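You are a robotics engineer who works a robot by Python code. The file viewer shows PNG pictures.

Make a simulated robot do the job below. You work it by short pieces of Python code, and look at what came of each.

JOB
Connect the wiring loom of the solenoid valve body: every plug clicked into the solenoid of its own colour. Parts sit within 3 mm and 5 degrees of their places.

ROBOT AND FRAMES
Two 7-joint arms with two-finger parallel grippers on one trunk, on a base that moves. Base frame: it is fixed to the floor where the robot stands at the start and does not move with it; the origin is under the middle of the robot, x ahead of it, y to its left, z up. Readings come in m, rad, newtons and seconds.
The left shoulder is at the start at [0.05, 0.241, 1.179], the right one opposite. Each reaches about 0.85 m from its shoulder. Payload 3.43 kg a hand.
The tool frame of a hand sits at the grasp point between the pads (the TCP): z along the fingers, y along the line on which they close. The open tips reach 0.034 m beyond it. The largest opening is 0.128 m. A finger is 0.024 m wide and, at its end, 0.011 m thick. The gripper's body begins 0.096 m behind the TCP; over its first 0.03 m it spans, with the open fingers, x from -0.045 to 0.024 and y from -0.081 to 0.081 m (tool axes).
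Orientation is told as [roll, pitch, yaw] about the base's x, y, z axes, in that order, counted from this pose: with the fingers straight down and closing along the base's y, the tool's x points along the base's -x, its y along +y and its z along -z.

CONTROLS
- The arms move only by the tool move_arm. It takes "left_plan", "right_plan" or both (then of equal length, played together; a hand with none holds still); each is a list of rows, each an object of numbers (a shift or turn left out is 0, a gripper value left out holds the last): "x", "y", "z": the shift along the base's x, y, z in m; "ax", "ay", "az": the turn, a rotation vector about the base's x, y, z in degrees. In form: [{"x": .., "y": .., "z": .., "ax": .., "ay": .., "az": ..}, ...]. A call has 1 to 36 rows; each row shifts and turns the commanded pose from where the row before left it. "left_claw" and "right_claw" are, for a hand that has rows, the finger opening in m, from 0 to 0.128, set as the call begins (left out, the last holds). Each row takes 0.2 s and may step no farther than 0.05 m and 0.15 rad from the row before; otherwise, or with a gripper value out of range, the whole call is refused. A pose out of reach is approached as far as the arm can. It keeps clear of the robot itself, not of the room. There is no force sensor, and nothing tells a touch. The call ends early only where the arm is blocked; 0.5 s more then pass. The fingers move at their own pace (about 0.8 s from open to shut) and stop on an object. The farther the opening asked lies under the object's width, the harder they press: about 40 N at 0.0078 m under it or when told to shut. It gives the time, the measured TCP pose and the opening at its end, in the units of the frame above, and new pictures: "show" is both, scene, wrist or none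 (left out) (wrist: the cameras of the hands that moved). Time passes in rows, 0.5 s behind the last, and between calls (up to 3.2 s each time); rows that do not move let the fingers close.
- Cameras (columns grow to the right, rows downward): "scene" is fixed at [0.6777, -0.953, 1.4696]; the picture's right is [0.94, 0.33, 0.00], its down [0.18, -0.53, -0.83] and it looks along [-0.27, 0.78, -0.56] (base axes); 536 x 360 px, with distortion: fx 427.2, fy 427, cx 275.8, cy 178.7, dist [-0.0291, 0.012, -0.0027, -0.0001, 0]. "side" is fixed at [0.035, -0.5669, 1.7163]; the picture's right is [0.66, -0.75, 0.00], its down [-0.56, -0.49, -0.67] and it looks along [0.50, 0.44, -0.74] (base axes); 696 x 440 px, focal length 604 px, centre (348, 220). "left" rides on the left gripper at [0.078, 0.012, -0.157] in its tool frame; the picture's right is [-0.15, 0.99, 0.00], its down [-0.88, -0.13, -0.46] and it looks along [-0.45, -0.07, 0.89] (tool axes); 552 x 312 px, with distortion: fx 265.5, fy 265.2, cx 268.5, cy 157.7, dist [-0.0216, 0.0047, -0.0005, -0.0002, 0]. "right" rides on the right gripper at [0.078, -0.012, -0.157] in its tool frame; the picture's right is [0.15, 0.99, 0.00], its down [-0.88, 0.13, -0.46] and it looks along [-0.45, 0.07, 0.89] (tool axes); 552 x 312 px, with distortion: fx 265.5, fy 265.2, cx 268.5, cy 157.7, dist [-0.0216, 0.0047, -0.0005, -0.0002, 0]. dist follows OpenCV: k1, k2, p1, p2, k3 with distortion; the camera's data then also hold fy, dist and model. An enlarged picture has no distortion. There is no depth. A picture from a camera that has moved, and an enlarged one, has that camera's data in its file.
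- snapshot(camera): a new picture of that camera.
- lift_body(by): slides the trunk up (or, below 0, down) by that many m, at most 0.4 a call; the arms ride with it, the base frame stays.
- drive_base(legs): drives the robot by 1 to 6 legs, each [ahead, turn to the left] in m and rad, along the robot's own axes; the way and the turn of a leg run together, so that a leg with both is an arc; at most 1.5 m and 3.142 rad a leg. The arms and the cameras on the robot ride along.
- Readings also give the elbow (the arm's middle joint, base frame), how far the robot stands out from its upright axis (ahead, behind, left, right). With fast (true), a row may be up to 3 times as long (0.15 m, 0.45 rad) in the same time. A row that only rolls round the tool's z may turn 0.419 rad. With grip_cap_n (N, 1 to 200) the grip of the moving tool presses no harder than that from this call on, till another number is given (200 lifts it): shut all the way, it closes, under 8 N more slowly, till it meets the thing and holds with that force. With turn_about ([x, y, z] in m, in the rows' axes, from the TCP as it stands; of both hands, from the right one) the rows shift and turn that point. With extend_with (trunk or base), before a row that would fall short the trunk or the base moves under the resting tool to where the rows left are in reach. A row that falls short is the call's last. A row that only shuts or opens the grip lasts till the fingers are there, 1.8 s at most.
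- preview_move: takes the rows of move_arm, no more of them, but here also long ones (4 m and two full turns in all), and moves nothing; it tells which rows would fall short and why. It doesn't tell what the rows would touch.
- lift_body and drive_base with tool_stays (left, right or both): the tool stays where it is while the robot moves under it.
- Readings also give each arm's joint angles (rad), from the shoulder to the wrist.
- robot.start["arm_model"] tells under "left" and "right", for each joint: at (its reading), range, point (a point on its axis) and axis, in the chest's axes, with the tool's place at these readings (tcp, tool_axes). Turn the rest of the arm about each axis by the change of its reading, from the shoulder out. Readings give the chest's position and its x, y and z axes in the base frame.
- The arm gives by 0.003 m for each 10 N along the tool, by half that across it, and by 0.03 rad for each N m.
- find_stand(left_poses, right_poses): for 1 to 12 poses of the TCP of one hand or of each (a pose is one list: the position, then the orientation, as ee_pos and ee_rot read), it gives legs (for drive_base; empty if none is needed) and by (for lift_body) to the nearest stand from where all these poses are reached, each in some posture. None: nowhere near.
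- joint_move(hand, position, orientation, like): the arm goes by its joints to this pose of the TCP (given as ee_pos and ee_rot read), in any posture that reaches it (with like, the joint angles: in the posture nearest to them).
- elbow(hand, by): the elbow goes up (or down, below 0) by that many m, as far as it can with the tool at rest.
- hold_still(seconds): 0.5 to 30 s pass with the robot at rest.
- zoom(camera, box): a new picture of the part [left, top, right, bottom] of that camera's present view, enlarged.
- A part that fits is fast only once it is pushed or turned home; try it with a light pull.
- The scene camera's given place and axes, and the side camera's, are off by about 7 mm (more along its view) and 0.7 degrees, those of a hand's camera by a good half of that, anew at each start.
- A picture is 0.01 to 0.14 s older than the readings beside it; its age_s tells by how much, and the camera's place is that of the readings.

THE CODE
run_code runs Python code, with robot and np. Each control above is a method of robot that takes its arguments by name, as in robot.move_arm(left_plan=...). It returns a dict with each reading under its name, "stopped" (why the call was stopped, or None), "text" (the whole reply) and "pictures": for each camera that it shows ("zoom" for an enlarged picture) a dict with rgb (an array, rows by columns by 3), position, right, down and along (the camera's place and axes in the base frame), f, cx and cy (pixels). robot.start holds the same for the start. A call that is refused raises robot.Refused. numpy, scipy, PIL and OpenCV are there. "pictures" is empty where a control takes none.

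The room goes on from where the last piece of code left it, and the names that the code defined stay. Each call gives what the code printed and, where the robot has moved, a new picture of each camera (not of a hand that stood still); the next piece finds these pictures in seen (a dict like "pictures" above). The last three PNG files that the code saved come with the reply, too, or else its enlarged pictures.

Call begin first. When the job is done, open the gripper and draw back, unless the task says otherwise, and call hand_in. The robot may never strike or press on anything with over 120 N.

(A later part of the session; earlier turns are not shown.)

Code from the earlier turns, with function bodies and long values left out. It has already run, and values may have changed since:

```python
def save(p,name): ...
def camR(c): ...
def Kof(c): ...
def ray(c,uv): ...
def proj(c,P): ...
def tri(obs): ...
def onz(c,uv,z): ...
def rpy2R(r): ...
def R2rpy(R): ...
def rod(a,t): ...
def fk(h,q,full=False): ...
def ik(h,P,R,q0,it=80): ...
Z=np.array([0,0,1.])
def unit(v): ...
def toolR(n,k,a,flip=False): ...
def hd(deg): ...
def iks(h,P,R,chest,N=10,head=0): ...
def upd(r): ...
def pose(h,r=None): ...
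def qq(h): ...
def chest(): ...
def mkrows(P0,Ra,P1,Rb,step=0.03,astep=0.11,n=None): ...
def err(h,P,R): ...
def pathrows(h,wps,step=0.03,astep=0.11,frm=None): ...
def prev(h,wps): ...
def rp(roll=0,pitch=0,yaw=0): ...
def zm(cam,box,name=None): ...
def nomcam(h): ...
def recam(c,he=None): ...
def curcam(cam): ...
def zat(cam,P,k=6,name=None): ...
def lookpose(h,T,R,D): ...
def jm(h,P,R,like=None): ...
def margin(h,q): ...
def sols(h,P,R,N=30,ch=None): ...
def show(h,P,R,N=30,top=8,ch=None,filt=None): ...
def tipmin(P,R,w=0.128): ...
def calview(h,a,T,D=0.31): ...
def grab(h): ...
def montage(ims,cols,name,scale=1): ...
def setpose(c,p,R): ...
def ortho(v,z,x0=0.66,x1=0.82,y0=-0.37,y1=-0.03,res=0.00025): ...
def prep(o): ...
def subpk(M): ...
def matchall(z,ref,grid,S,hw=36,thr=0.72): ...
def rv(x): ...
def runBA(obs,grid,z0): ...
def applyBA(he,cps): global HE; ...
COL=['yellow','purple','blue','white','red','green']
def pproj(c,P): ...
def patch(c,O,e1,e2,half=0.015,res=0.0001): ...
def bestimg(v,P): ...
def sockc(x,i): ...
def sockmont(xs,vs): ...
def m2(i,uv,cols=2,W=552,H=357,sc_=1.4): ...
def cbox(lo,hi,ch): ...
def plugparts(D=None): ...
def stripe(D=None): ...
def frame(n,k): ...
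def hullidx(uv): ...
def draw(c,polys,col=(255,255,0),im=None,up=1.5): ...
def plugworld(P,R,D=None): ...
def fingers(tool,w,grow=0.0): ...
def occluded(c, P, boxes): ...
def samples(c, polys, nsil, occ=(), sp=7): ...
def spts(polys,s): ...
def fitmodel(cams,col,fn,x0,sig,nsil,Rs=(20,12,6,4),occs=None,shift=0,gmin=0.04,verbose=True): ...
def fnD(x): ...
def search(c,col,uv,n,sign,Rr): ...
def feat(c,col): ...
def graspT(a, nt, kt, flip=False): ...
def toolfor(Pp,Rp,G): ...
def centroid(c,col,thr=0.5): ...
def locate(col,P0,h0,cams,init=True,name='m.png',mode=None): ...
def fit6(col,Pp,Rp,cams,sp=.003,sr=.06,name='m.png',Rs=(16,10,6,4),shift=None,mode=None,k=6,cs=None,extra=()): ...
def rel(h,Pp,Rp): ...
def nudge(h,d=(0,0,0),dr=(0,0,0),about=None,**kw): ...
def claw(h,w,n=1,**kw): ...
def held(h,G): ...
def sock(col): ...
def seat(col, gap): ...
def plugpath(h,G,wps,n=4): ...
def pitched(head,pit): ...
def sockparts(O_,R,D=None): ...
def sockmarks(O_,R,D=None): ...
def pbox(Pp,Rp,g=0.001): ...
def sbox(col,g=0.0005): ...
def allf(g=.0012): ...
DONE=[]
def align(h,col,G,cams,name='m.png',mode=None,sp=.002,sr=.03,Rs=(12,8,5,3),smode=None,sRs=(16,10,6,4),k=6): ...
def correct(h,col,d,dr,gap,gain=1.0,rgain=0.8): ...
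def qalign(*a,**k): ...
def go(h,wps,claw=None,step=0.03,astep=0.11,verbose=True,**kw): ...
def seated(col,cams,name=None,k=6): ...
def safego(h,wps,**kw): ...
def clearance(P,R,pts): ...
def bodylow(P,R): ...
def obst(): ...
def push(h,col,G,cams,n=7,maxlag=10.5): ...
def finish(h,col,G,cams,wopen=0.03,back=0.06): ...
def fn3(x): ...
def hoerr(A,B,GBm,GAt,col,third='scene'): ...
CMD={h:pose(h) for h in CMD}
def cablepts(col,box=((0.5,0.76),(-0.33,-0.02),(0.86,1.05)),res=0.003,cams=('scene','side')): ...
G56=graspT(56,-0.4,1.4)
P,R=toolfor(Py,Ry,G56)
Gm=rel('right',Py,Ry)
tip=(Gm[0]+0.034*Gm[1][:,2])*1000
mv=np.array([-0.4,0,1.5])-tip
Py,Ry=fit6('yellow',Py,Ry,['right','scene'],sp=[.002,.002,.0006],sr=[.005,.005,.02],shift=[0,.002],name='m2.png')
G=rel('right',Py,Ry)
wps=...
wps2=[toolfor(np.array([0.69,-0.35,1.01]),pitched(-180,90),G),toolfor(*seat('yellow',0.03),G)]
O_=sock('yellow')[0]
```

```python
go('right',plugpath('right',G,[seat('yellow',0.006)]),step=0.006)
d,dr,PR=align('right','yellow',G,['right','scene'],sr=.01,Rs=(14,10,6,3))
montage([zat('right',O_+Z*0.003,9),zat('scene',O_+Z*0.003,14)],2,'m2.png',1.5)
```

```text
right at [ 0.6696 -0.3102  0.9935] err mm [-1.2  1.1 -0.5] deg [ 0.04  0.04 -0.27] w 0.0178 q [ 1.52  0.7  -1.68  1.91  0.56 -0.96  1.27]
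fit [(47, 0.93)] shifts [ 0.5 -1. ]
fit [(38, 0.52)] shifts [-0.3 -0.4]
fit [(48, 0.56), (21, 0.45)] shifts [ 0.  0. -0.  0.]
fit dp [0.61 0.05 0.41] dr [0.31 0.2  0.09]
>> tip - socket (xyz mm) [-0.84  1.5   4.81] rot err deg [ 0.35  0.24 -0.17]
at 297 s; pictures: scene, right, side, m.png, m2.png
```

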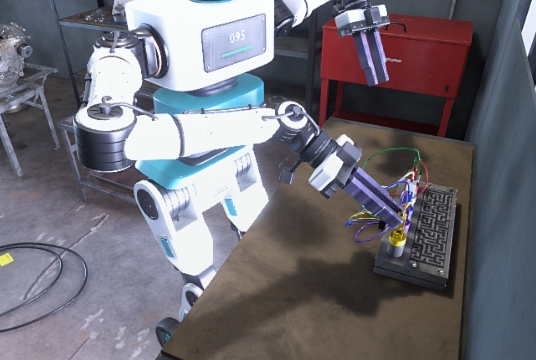

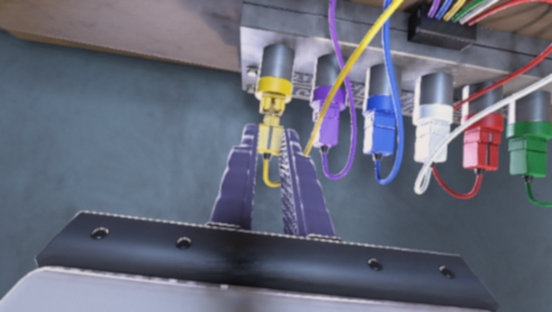

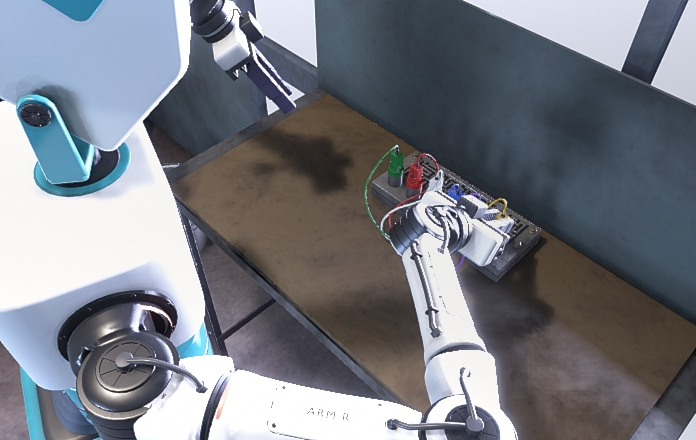

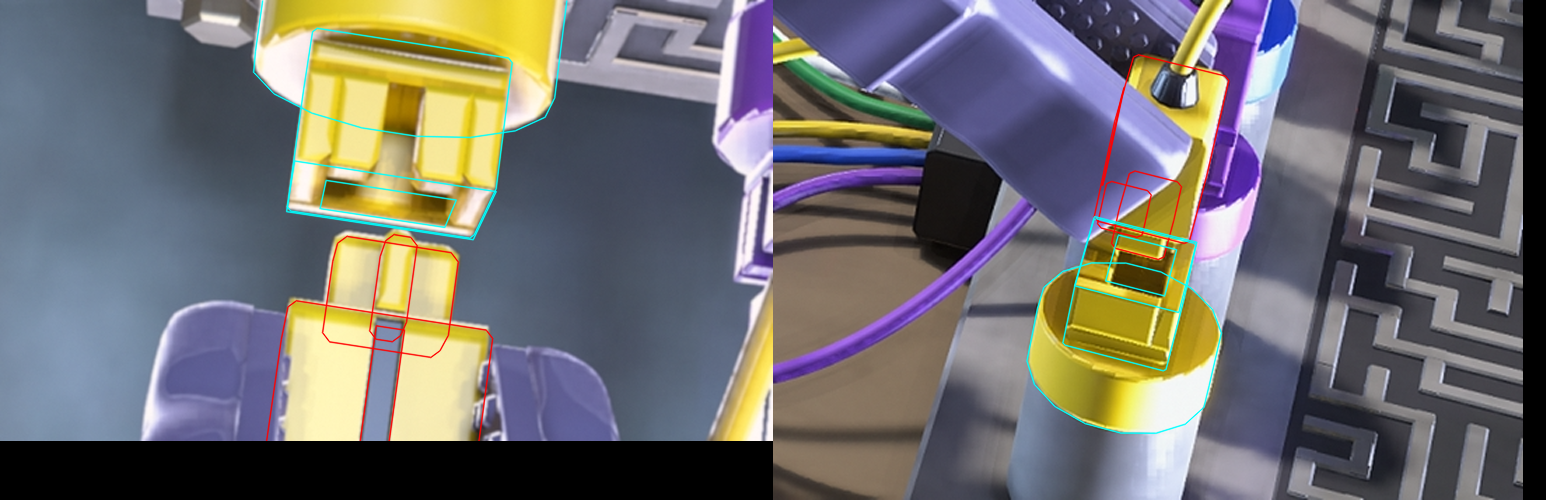

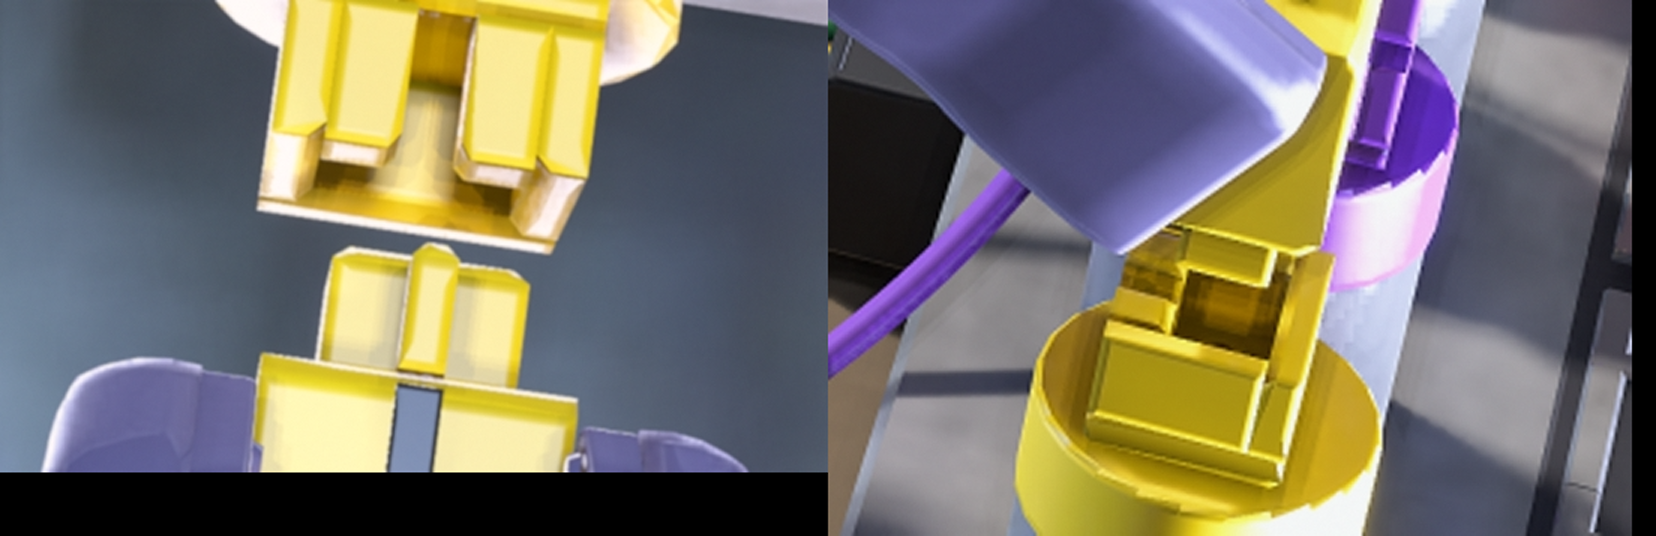

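```python
G=rel('right',*PR)
kw=dict(sr=.008,Rs=(8,6,4,3))
correct('right','yellow',d,dr,0.002,gain=0.75,rgain=0)
for i in range(4):
    d,dr,PR=qalign('right','yellow',G,['right','scene'],**kw)
    if np.abs(d[:2]).max()<0.00045: break
    correct('right','yellow',d,dr,0.0018,gain=0.65,rgain=0)
montage([zat('right',O_+Z*0.003,9),zat('scene',O_+Z*0.003,14)],2,'m2.png',1.5)
```

```text
right tip in plug frame (n,s,k) mm [-1.42  0.73  1.74] a 56.41 y axis [ 0.008 -1.    -0.002]
right at [ 0.6723 -0.3119  0.9909] err mm [ 0.8  0.5 -0.3] deg [ 0.04  0.04 -0.27] w 0.0178 q [ 1.51  0.7  -1.68  1.9   0.55 -0.95  1.27]
>> tip [0.78 0.09 1.62] rot [ 0.48  0.43 -0.14] chest [0.1396, -0.0005, 1.1777] ee [0.6723, -0.3119, 0.9909]
right at [ 0.6706 -0.3119  0.9917] err mm [-0.3  0.6  0.3] deg [ 0.11  0.03 -0.17] w 0.0178 q [ 1.51  0.7  -1.68  1.91  0.55 -0.95  1.27]
>> tip [-0.2  -0.34  1.88] rot [0.52 0.35 0.01] chest [0.1395, -0.0004, 1.1777] ee [0.6706, -0.3119, 0.9917]
at 298 s; pictures: scene, side, m.png, m2.png
```

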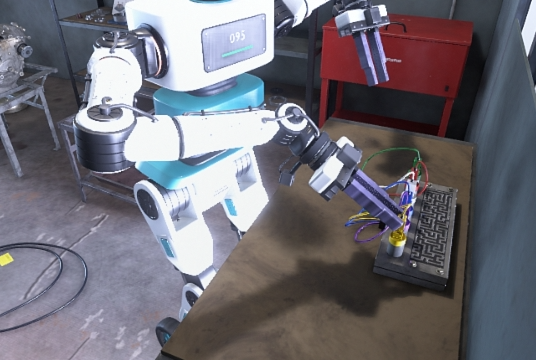

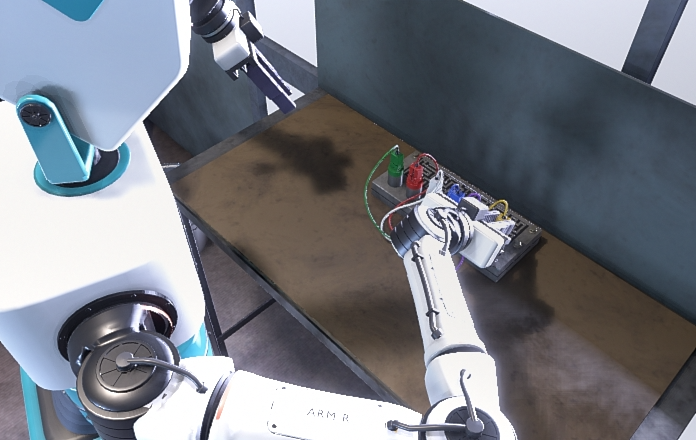

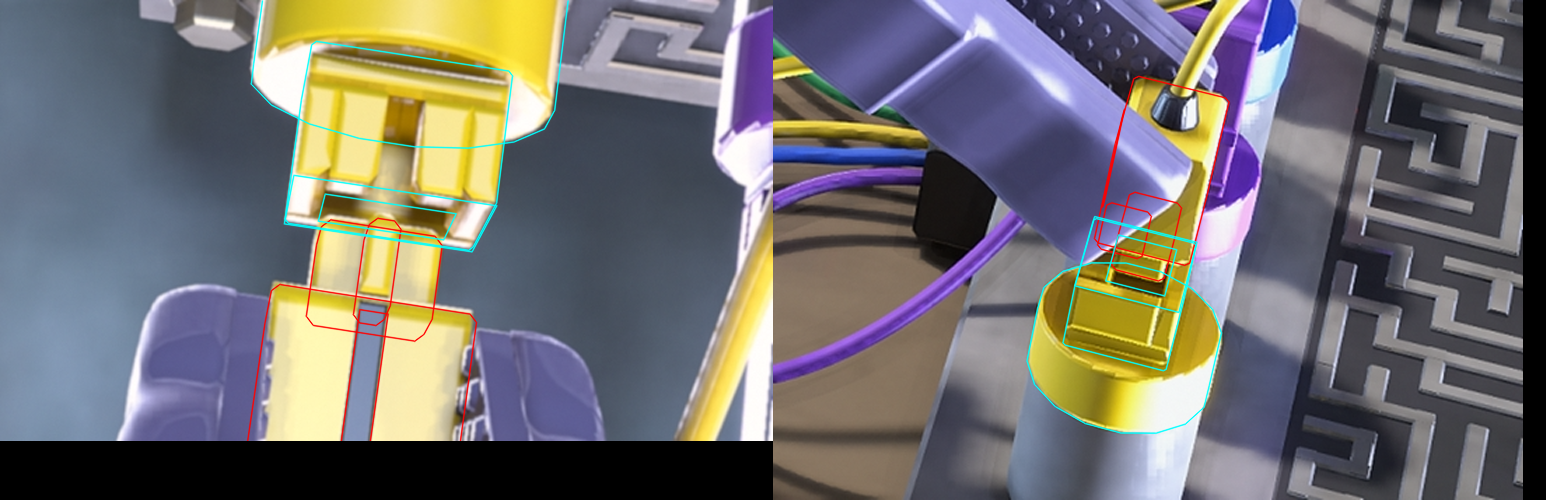

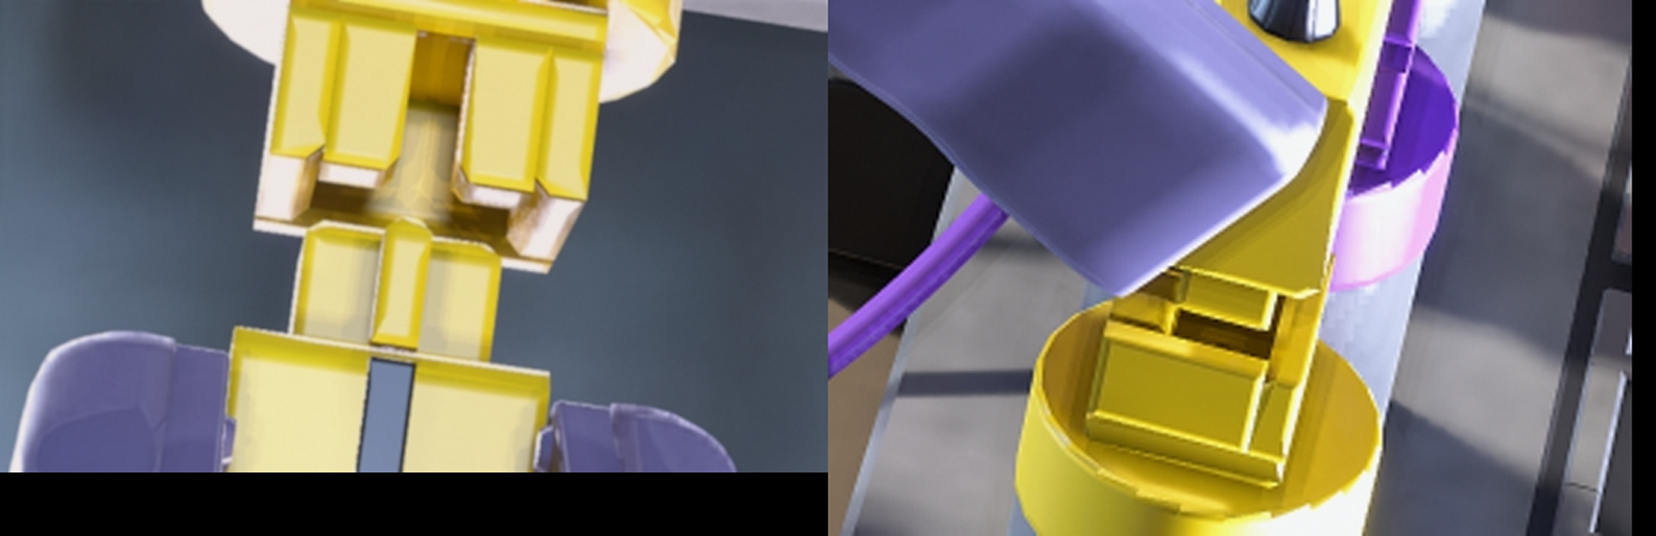

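```python
nudge('right',[0.0001,0.0004,-0.0005],step=0.001)
nudge('right',[0,0,-0.0048],step=0.001)
d,dr,PR=qalign('right','yellow',G,['right','scene'],name='m3.png',**kw)
montage([zat('right',O_+Z*0.003,9),zat('scene',O_+Z*0.003,14)],2,'m2.png',1.5)
```

```text
right at [ 0.6709 -0.3121  0.9902] err mm [-0.1 -0.  -0.7] deg [ 0.04  0.04 -0.27] w 0.0178 q [ 1.51  0.7  -1.68  1.91  0.55 -0.95  1.27]
right at [ 0.6707 -0.3121  0.9874] err mm [-0.3 -0.   1.3] deg [ 0.05 -0.31  0.01] w 0.0178 q [ 1.5   0.7  -1.68  1.91  0.54 -0.95  1.28]
>> tip [ 0.19  0.16 -0.56] rot [0.47 0.05 0.12] chest [0.1394, -0.0001, 1.1778] ee [0.6707, -0.3121, 0.9874]
at 299 s; pictures: scene, right, side, m3.png, m2.png
```

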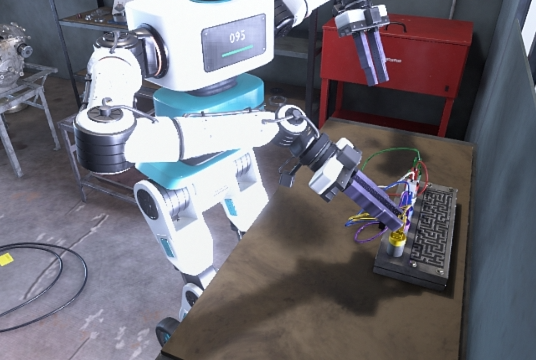

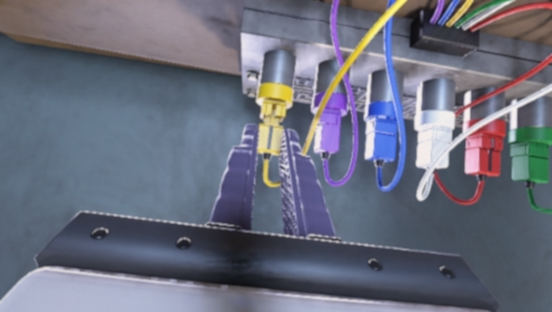

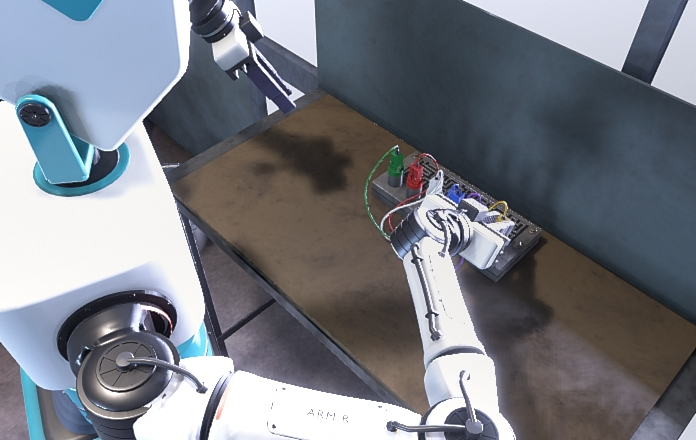

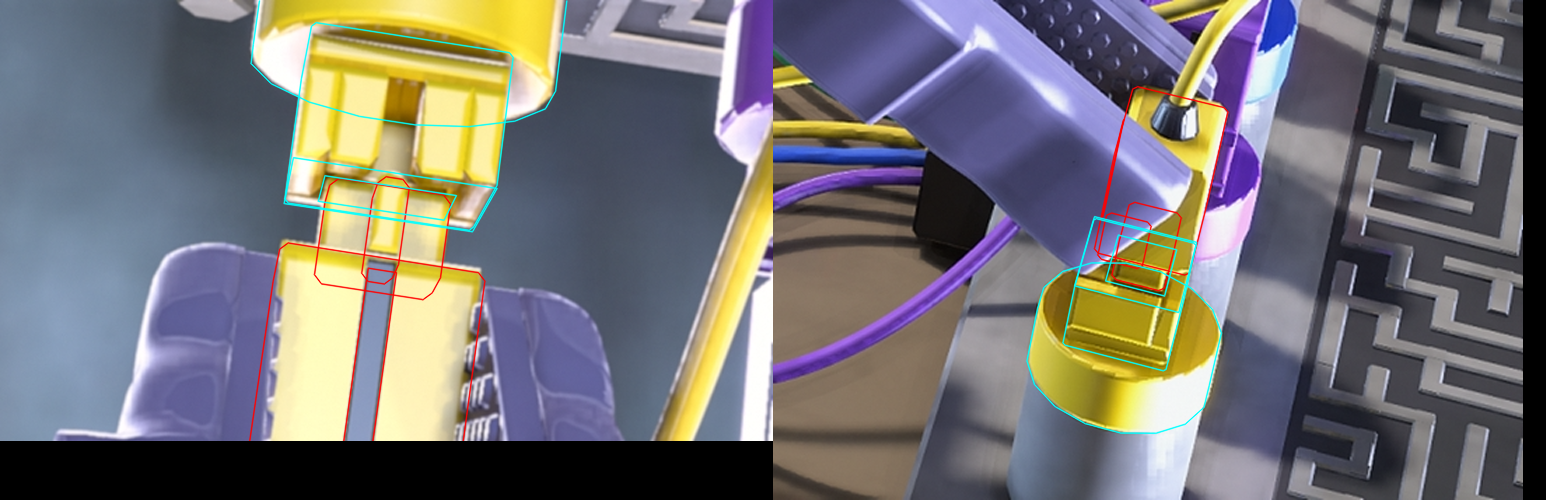

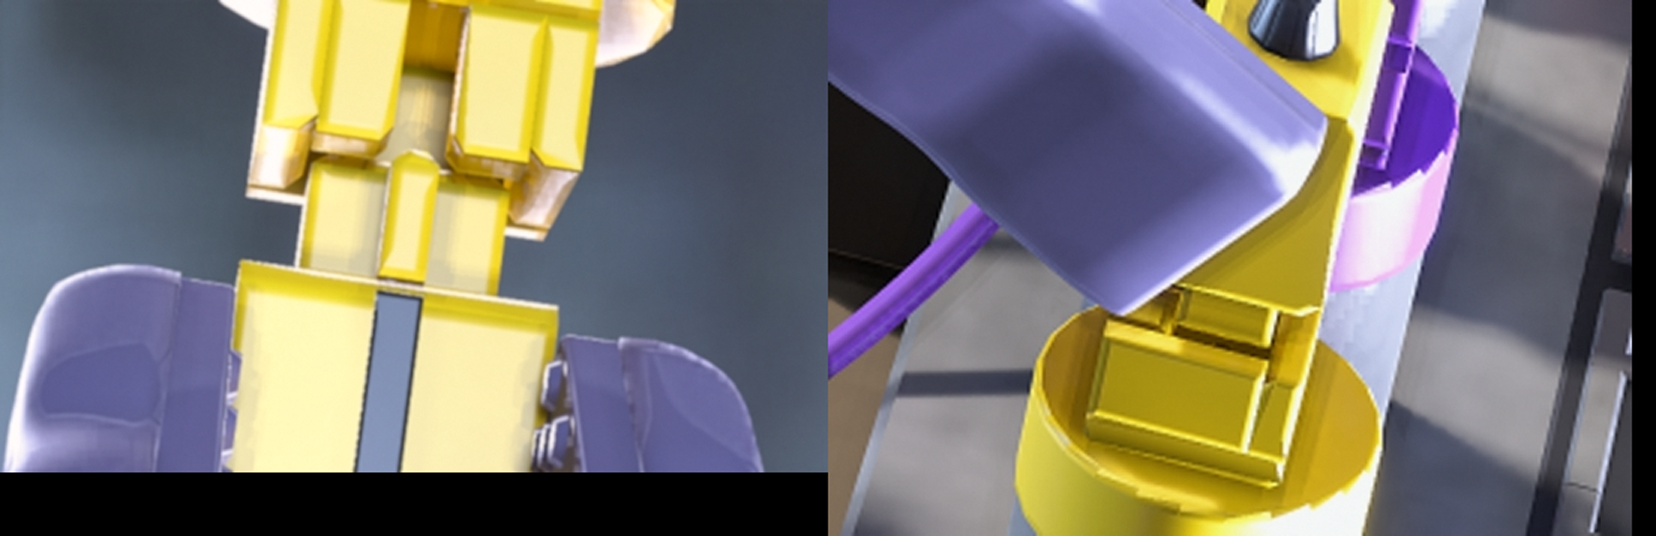

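```python
z0=pose('right')[0][2]
for i in range(8):
    nudge('right',[0,0,-0.0025],step=0.001)
    d,dr,PR=qalign('right','yellow',G,['right','scene'],name='m3.png',**kw)
    lag=err('right',*CMD['right'])[0][2]
    if lag>8.5 or (d[2]<-0.007 and lag>7): break
montage([zat('right',O_+Z*0.003,9),zat('scene',O_+Z*0.003,14)],2,'m2.png',1.5)
```

```text
right at [ 0.671  -0.3113  0.987 ] err mm [-0.   0.8  3.4] deg [ 0.08 -0.31 -0.06] w 0.0178 q [ 1.5   0.7  -1.68  1.9   0.53 -0.94  1.28]
>> tip [ 0.13  0.2  -1.35] rot [0.5  0.04 0.06] chest [0.139, -0.0, 1.1778] ee [0.671, -0.3113, 0.987]
right at [ 0.6696 -0.3109  0.9863] err mm [-1.4  1.2  5.2] deg [ 0.05 -0.42  0.01] w 0.0178 q [ 1.49  0.7  -1.68  1.91  0.52 -0.95  1.28]
>> tip [ 0.13  0.12 -1.69] rot [ 0.43 -0.1   0.12] chest [0.1386, -0.0005, 1.178] ee [0.6696, -0.3109, 0.9863]
right at [ 0.6707 -0.3114  0.9851] err mm [-0.3  0.7  6.5] deg [-0.07 -0.82 -0.13] w 0.0178 q [ 1.48  0.7  -1.68  1.91  0.51 -0.95  1.29]
>> tip [ 0.2   0.15 -2.91] rot [ 0.25 -0.48 -0.04] chest [0.1385, -0.0004, 1.178] ee [0.6707, -0.3114, 0.9851]
right at [ 0.6708 -0.3115  0.9846] err mm [-0.2  0.6  8.5] deg [-0.14 -0.81 -0.17] w 0.0178 q [ 1.48  0.7  -1.68  1.9   0.51 -0.95  1.29]
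>> tip [ 0.24  0.15 -3.36] rot [ 0.19 -0.5  -0.1 ] chest [0.1378, 0.0005, 1.1786] ee [0.6708, -0.3115, 0.9846]
right at [ 0.6707 -0.3124  0.9803] err mm [-0.3 -0.3  6.7] deg [-0.01 -0.77 -0.21] w 0.0178 q [ 1.47  0.7  -1.68  1.9   0.49 -0.95  1.29]
>> tip [ 0.29  0.03 -8.72] rot [ 0.16 -0.51 -0.1 ] chest [0.1382, 0.0004, 1.1785] ee [0.6707, -0.3124, 0.9803]
right at [ 0.6706 -0.3124  0.9801] err mm [-0.4 -0.3  9. ] deg [ 0.   -1.05 -0.16] w 0.0178 q [ 1.47  0.7  -1.68  1.9   0.48 -0.94  1.3 ]
>> tip [ 0.36  0.03 -9.88] rot [ 0.18 -0.8  -0.06] chest [0.1379, 0.0006, 1.1786] ee [0.6706, -0.3124, 0.9801]
at 304 s; pictures: scene, right, side, m3.png, m2.png
```

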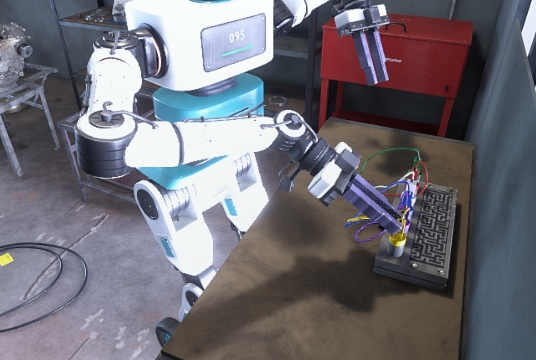

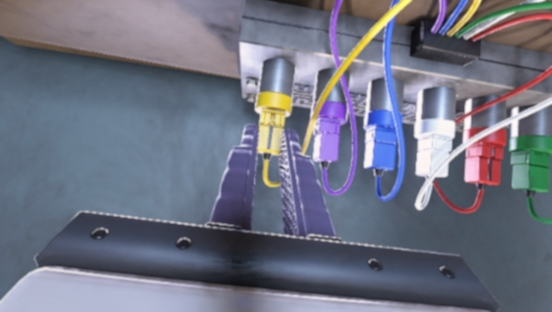

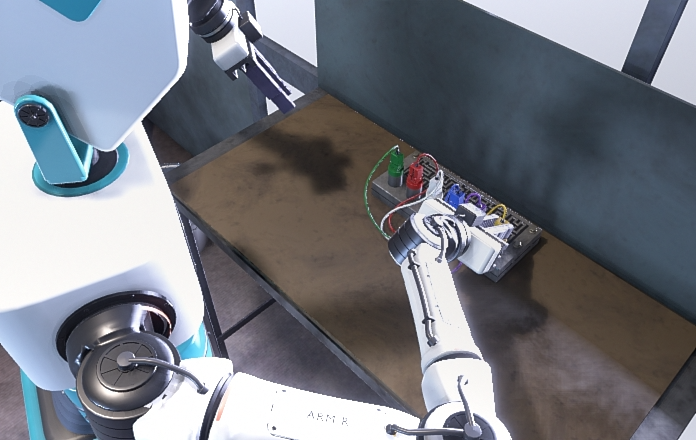

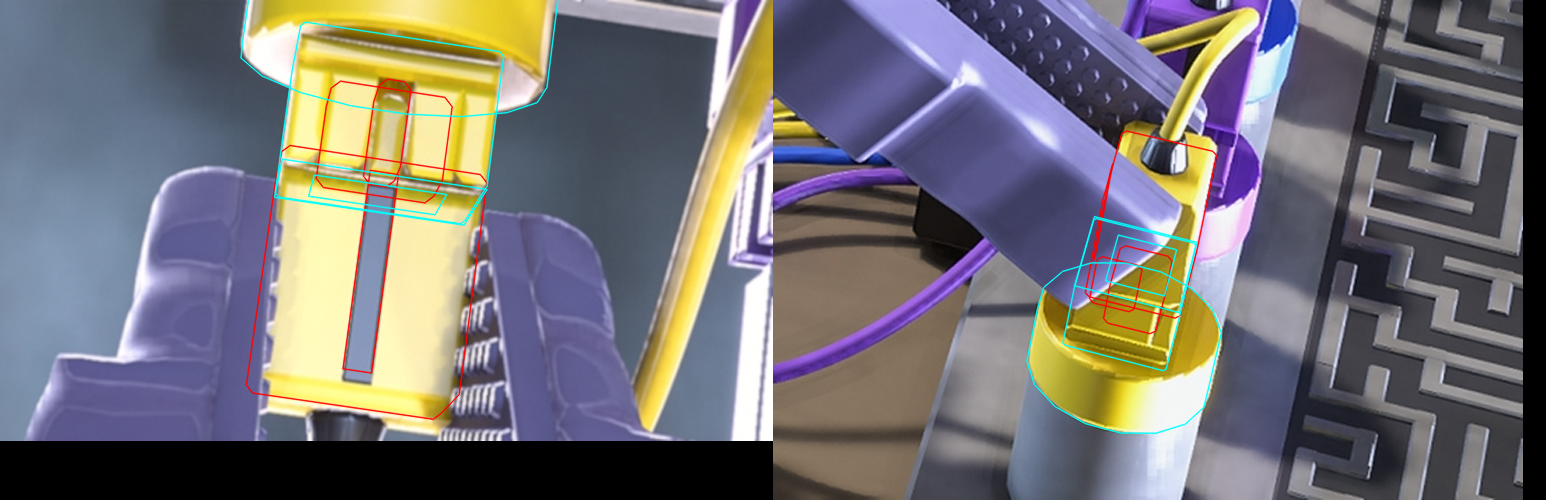

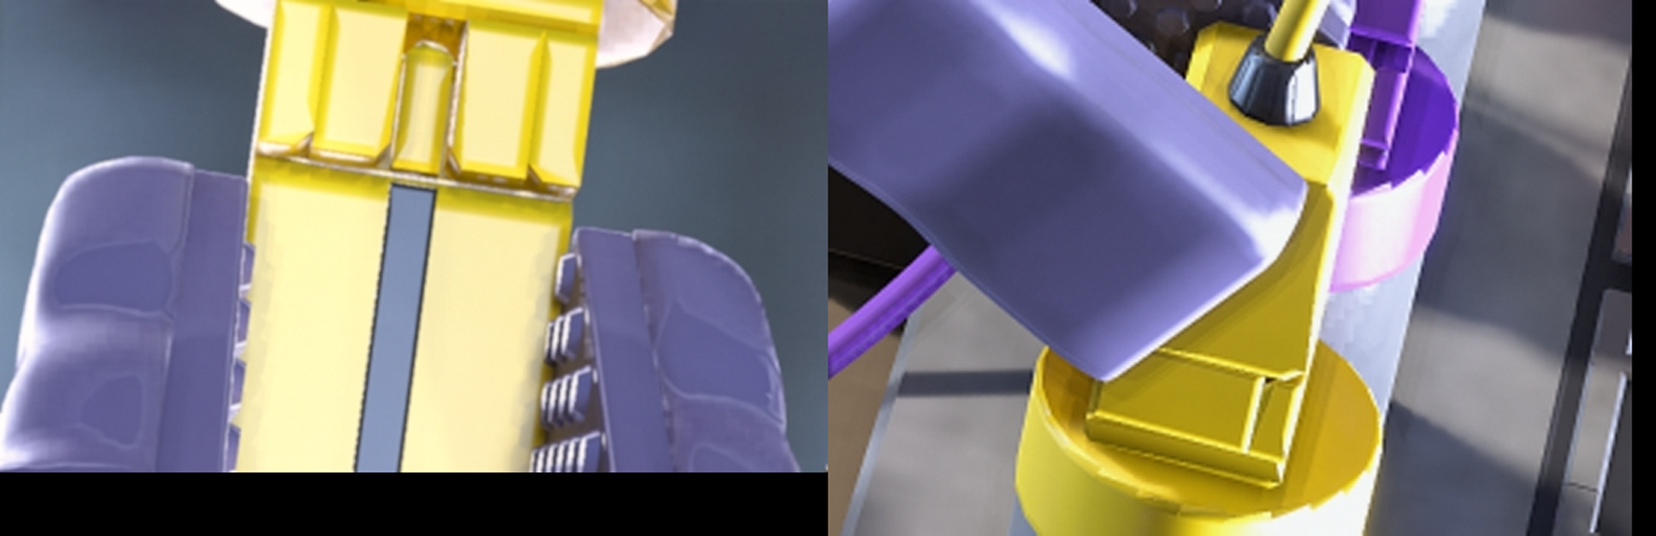

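```python
finish('right','yellow',G,['right','scene'],wopen=0.028,back=0.10)
print(DONE)
montage([zat('scene',[0.66,-0.22,0.94],3),zat('right',[0.69,-0.22,0.95],1.5)],2,'m.png',1.6)
```

```text
right at [ 0.6713 -0.3122  0.9822] err mm [ 0.5  0.  -0.4] deg [0.23 0.43 0.03] w 0.0178 q [ 1.49  0.7  -1.69  1.9   0.53 -0.94  1.28]
>> tip [ 0.12 -0.01 -8.79] rot [0.36 0.69 0.13] chest [0.141, 0.0009, 1.1817] ee [0.6713, -0.3122, 0.9822]
right at [ 0.6713 -0.3122  0.9822] err mm [0.5 0.  2.1] deg [0.16 0.43 0.05] w 0.0178 q [ 1.49  0.7  -1.69  1.9   0.52 -0.94  1.28]
right width 0.0277
right at [ 0.5898 -0.3071  1.0359] err mm [ 1.9 -0.4  0.2] deg [ 0.31 -0.21 -0.01] w 0.0277 q [ 1.6   0.89 -1.65  2.25  0.61 -1.1   1.31]
['purple', 'white', 'red', 'green', 'blue', 'yellow']
at 310 s; pictures: scene, right, side, m3.png, m.png
```

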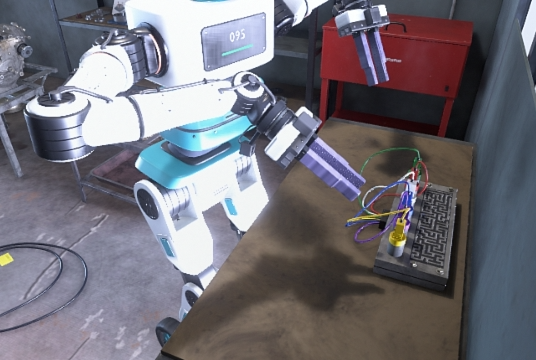

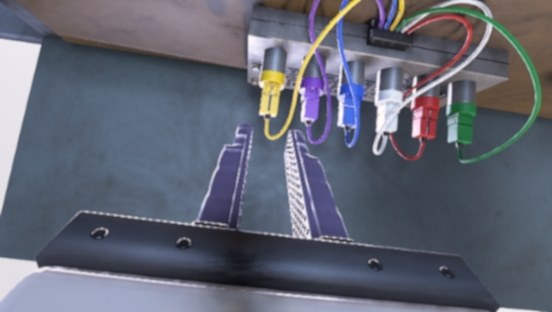

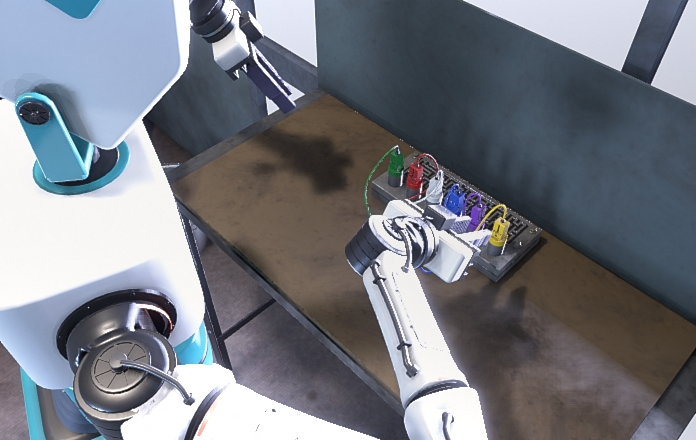

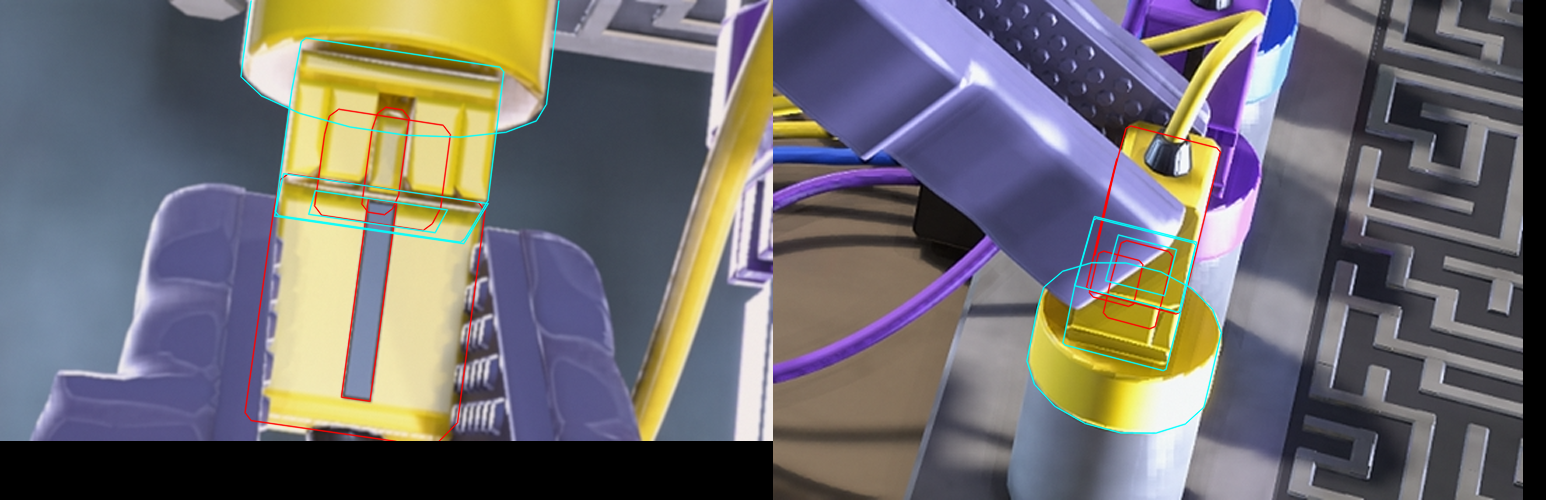

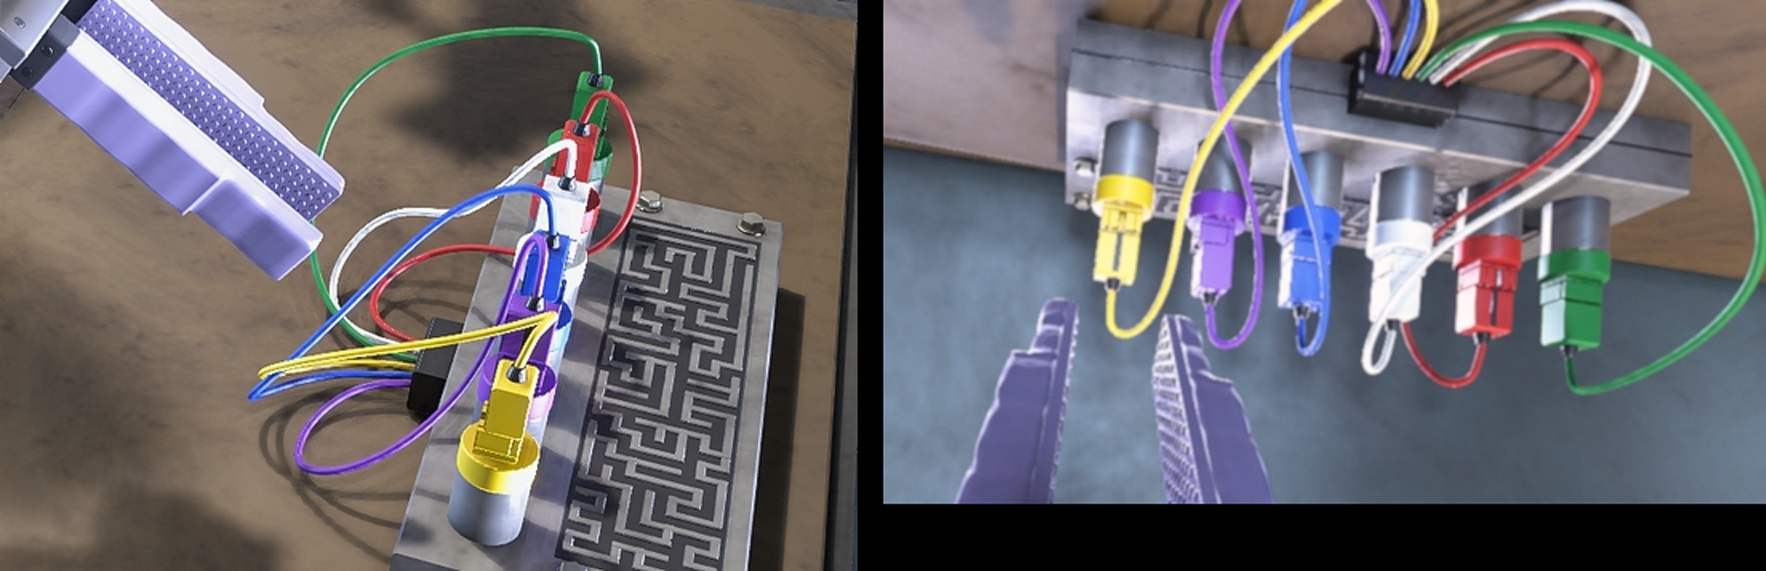

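```python
print(COL)
print(pose('right')); print(pose('left'))
```

```text
['yellow', 'purple', 'blue', 'white', 'red', 'green']
(array([ 0.5898, -0.3071,  1.0359]), array([[-0.5523,  0.065 ,  0.8311],
       [ 0.0387,  0.9979, -0.0523],
       [-0.8327,  0.0033, -0.5537]]))
(array([0.5808, 0.0811, 1.109 ]), array([[-0.7066,  0.5737,  0.4142],
       [ 0.496 ,  0.8191, -0.2883],
       [-0.5047,  0.0017, -0.8633]]))
at 310 s; pictures: none, as the robot has not moved
```

```python
ims=[]
for col in COL:
    try:
        cc,_=seated(col,['right'])
    except Exception as e:
        print(col,'err',e)
for col in COL:
    O_,Rs_=sock(col)
    ims.append(zat('right',O_+np.array([0,0,0.005]),6))
montage(ims,3,'final_right.png')
```

```text
yellow offset from flush mm [ 0.02 -0.17 -1.28] deg [0.03 0.41 0.49]
purple offset from flush mm [-0.08  0.43 -0.29] deg [-0.56 -0.13 -0.86]
blue offset from flush mm [-0.06  0.17 -1.07] deg [-0.39 -0.17 -0.1 ]
white offset from flush mm [-0.03  0.06 -0.35] deg [ 0.12 -0.06 -0.12]
red offset from flush mm [-0.14  0.13  0.26] deg [ 0.11 -0.25  0.04]
green offset from flush mm [ 0.04 -0.07  0.33] deg [ 0.57  0.25 -0.01]
at 310 s; pictures: final_right.png
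```

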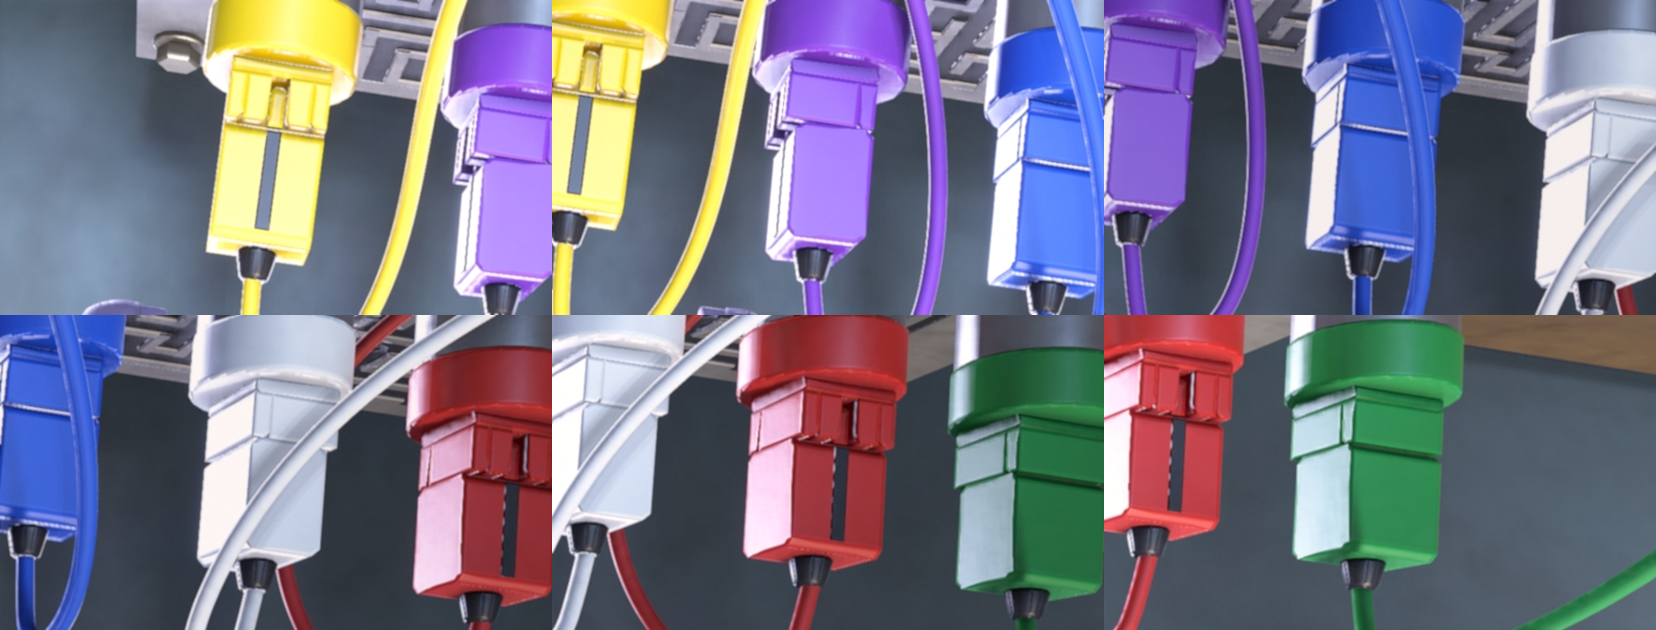

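```python
P,R=pose('right')
safego('right',[([0.545,-0.36,1.085],R),([0.51,-0.42,1.12],rp(0,-35,0))])
P,R=pose('left')
safego('left',[([0.53,0.14,1.16],R)])
claw('right',0.128,5)
claw('left',0.128,5)
print(pose('right')[0],pose('left')[0])
```

```text
every row is in reach
right at [ 0.5095 -0.4183  1.1218] err mm [-0.5  1.7  1.8] deg [0.14 0.05 0.27] w 0.0277 q [ 1.94  1.17 -1.54  2.03  1.58 -1.3   0.52]
every row is in reach
left at [0.5293 0.1391 1.1588] err mm [-0.7 -0.9 -1.2] deg [-0.15 -0.04 -0.06] w 0.0278 q [ 2.66  1.44 -1.77  2.46  1.97 -1.64  0.85]
right width 0.128
left width 0.1276
[ 0.5097 -0.4183  1.1217] [0.5296 0.1389 1.1586]
at 317 s; pictures: scene, right, left, side
```

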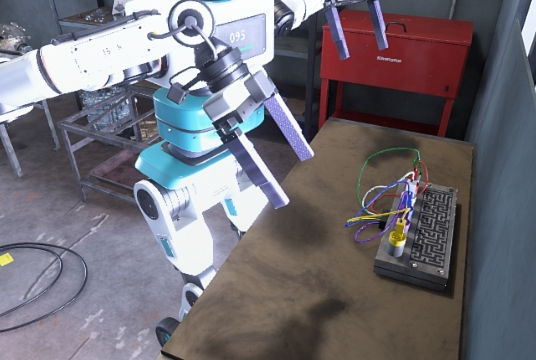

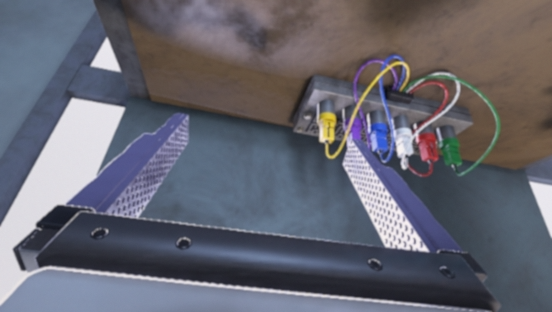

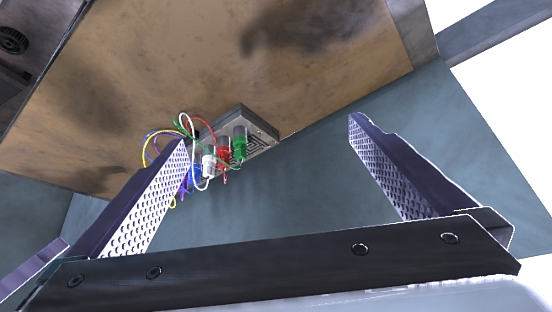

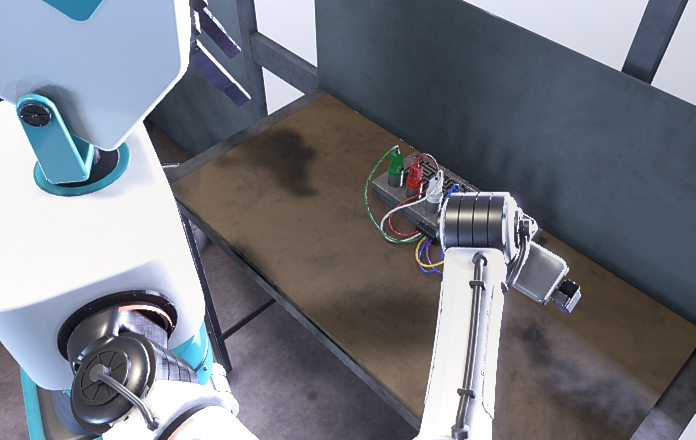

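```python
upd(robot.hold_still(seconds=3))
C=np.mean([sock(c)[0] for c in COL],axis=0)
ims=[zat('right',C,2.8),zat('left',C,3),zat('scene',C,4),zat('side',C,4)]
montage(ims,2,'final_all.png',1.3)
```

```text
at 320 s; pictures: scene, side, final_all.png
```

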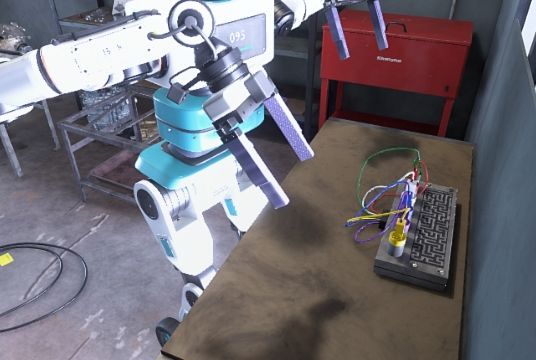

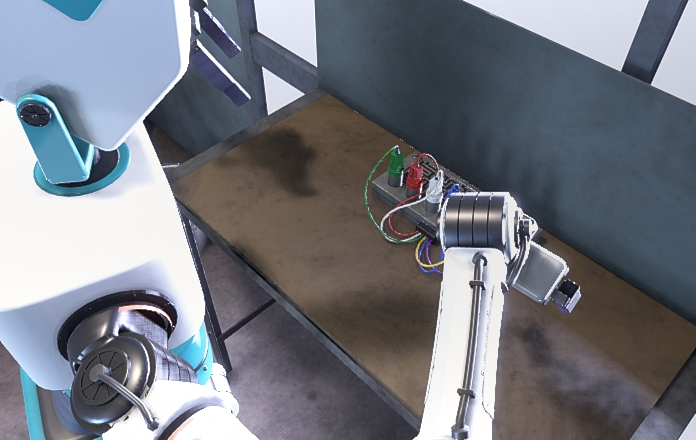

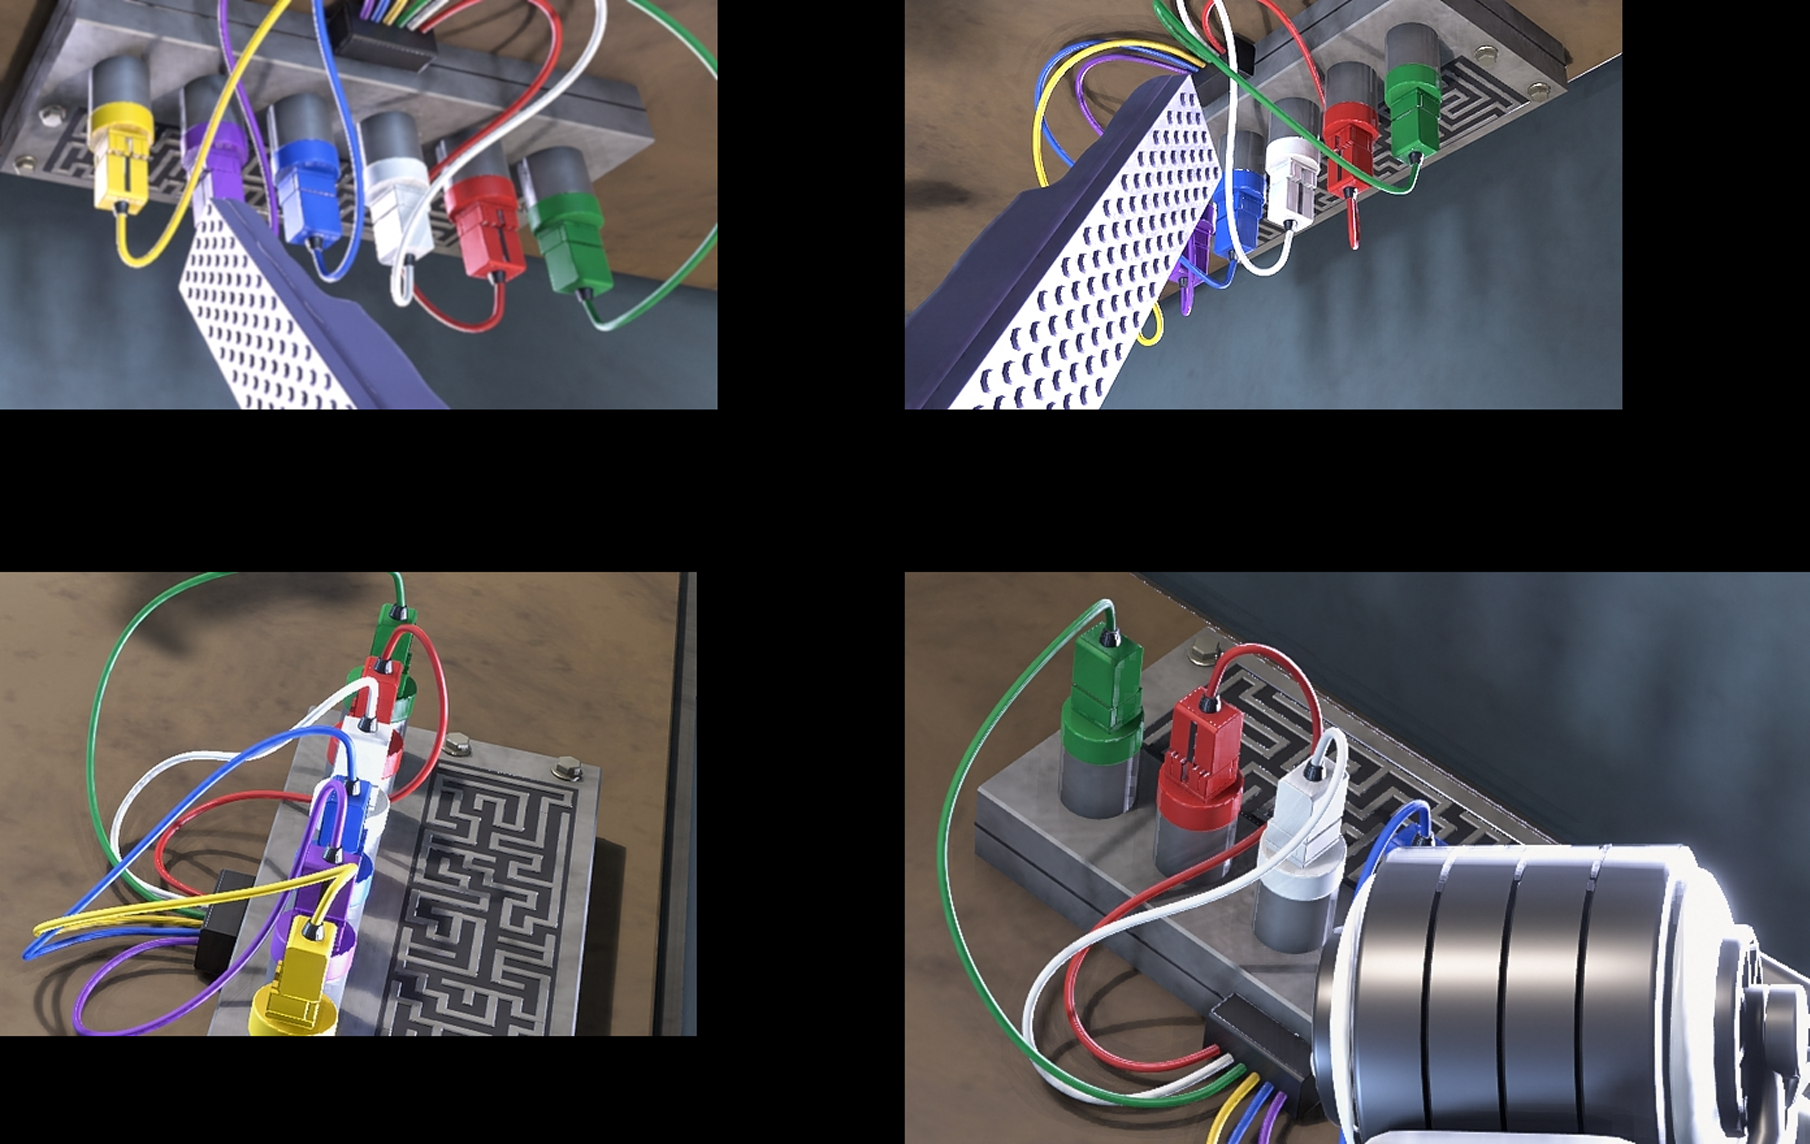

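Request:
hand_in()

```text
Handed in.
```

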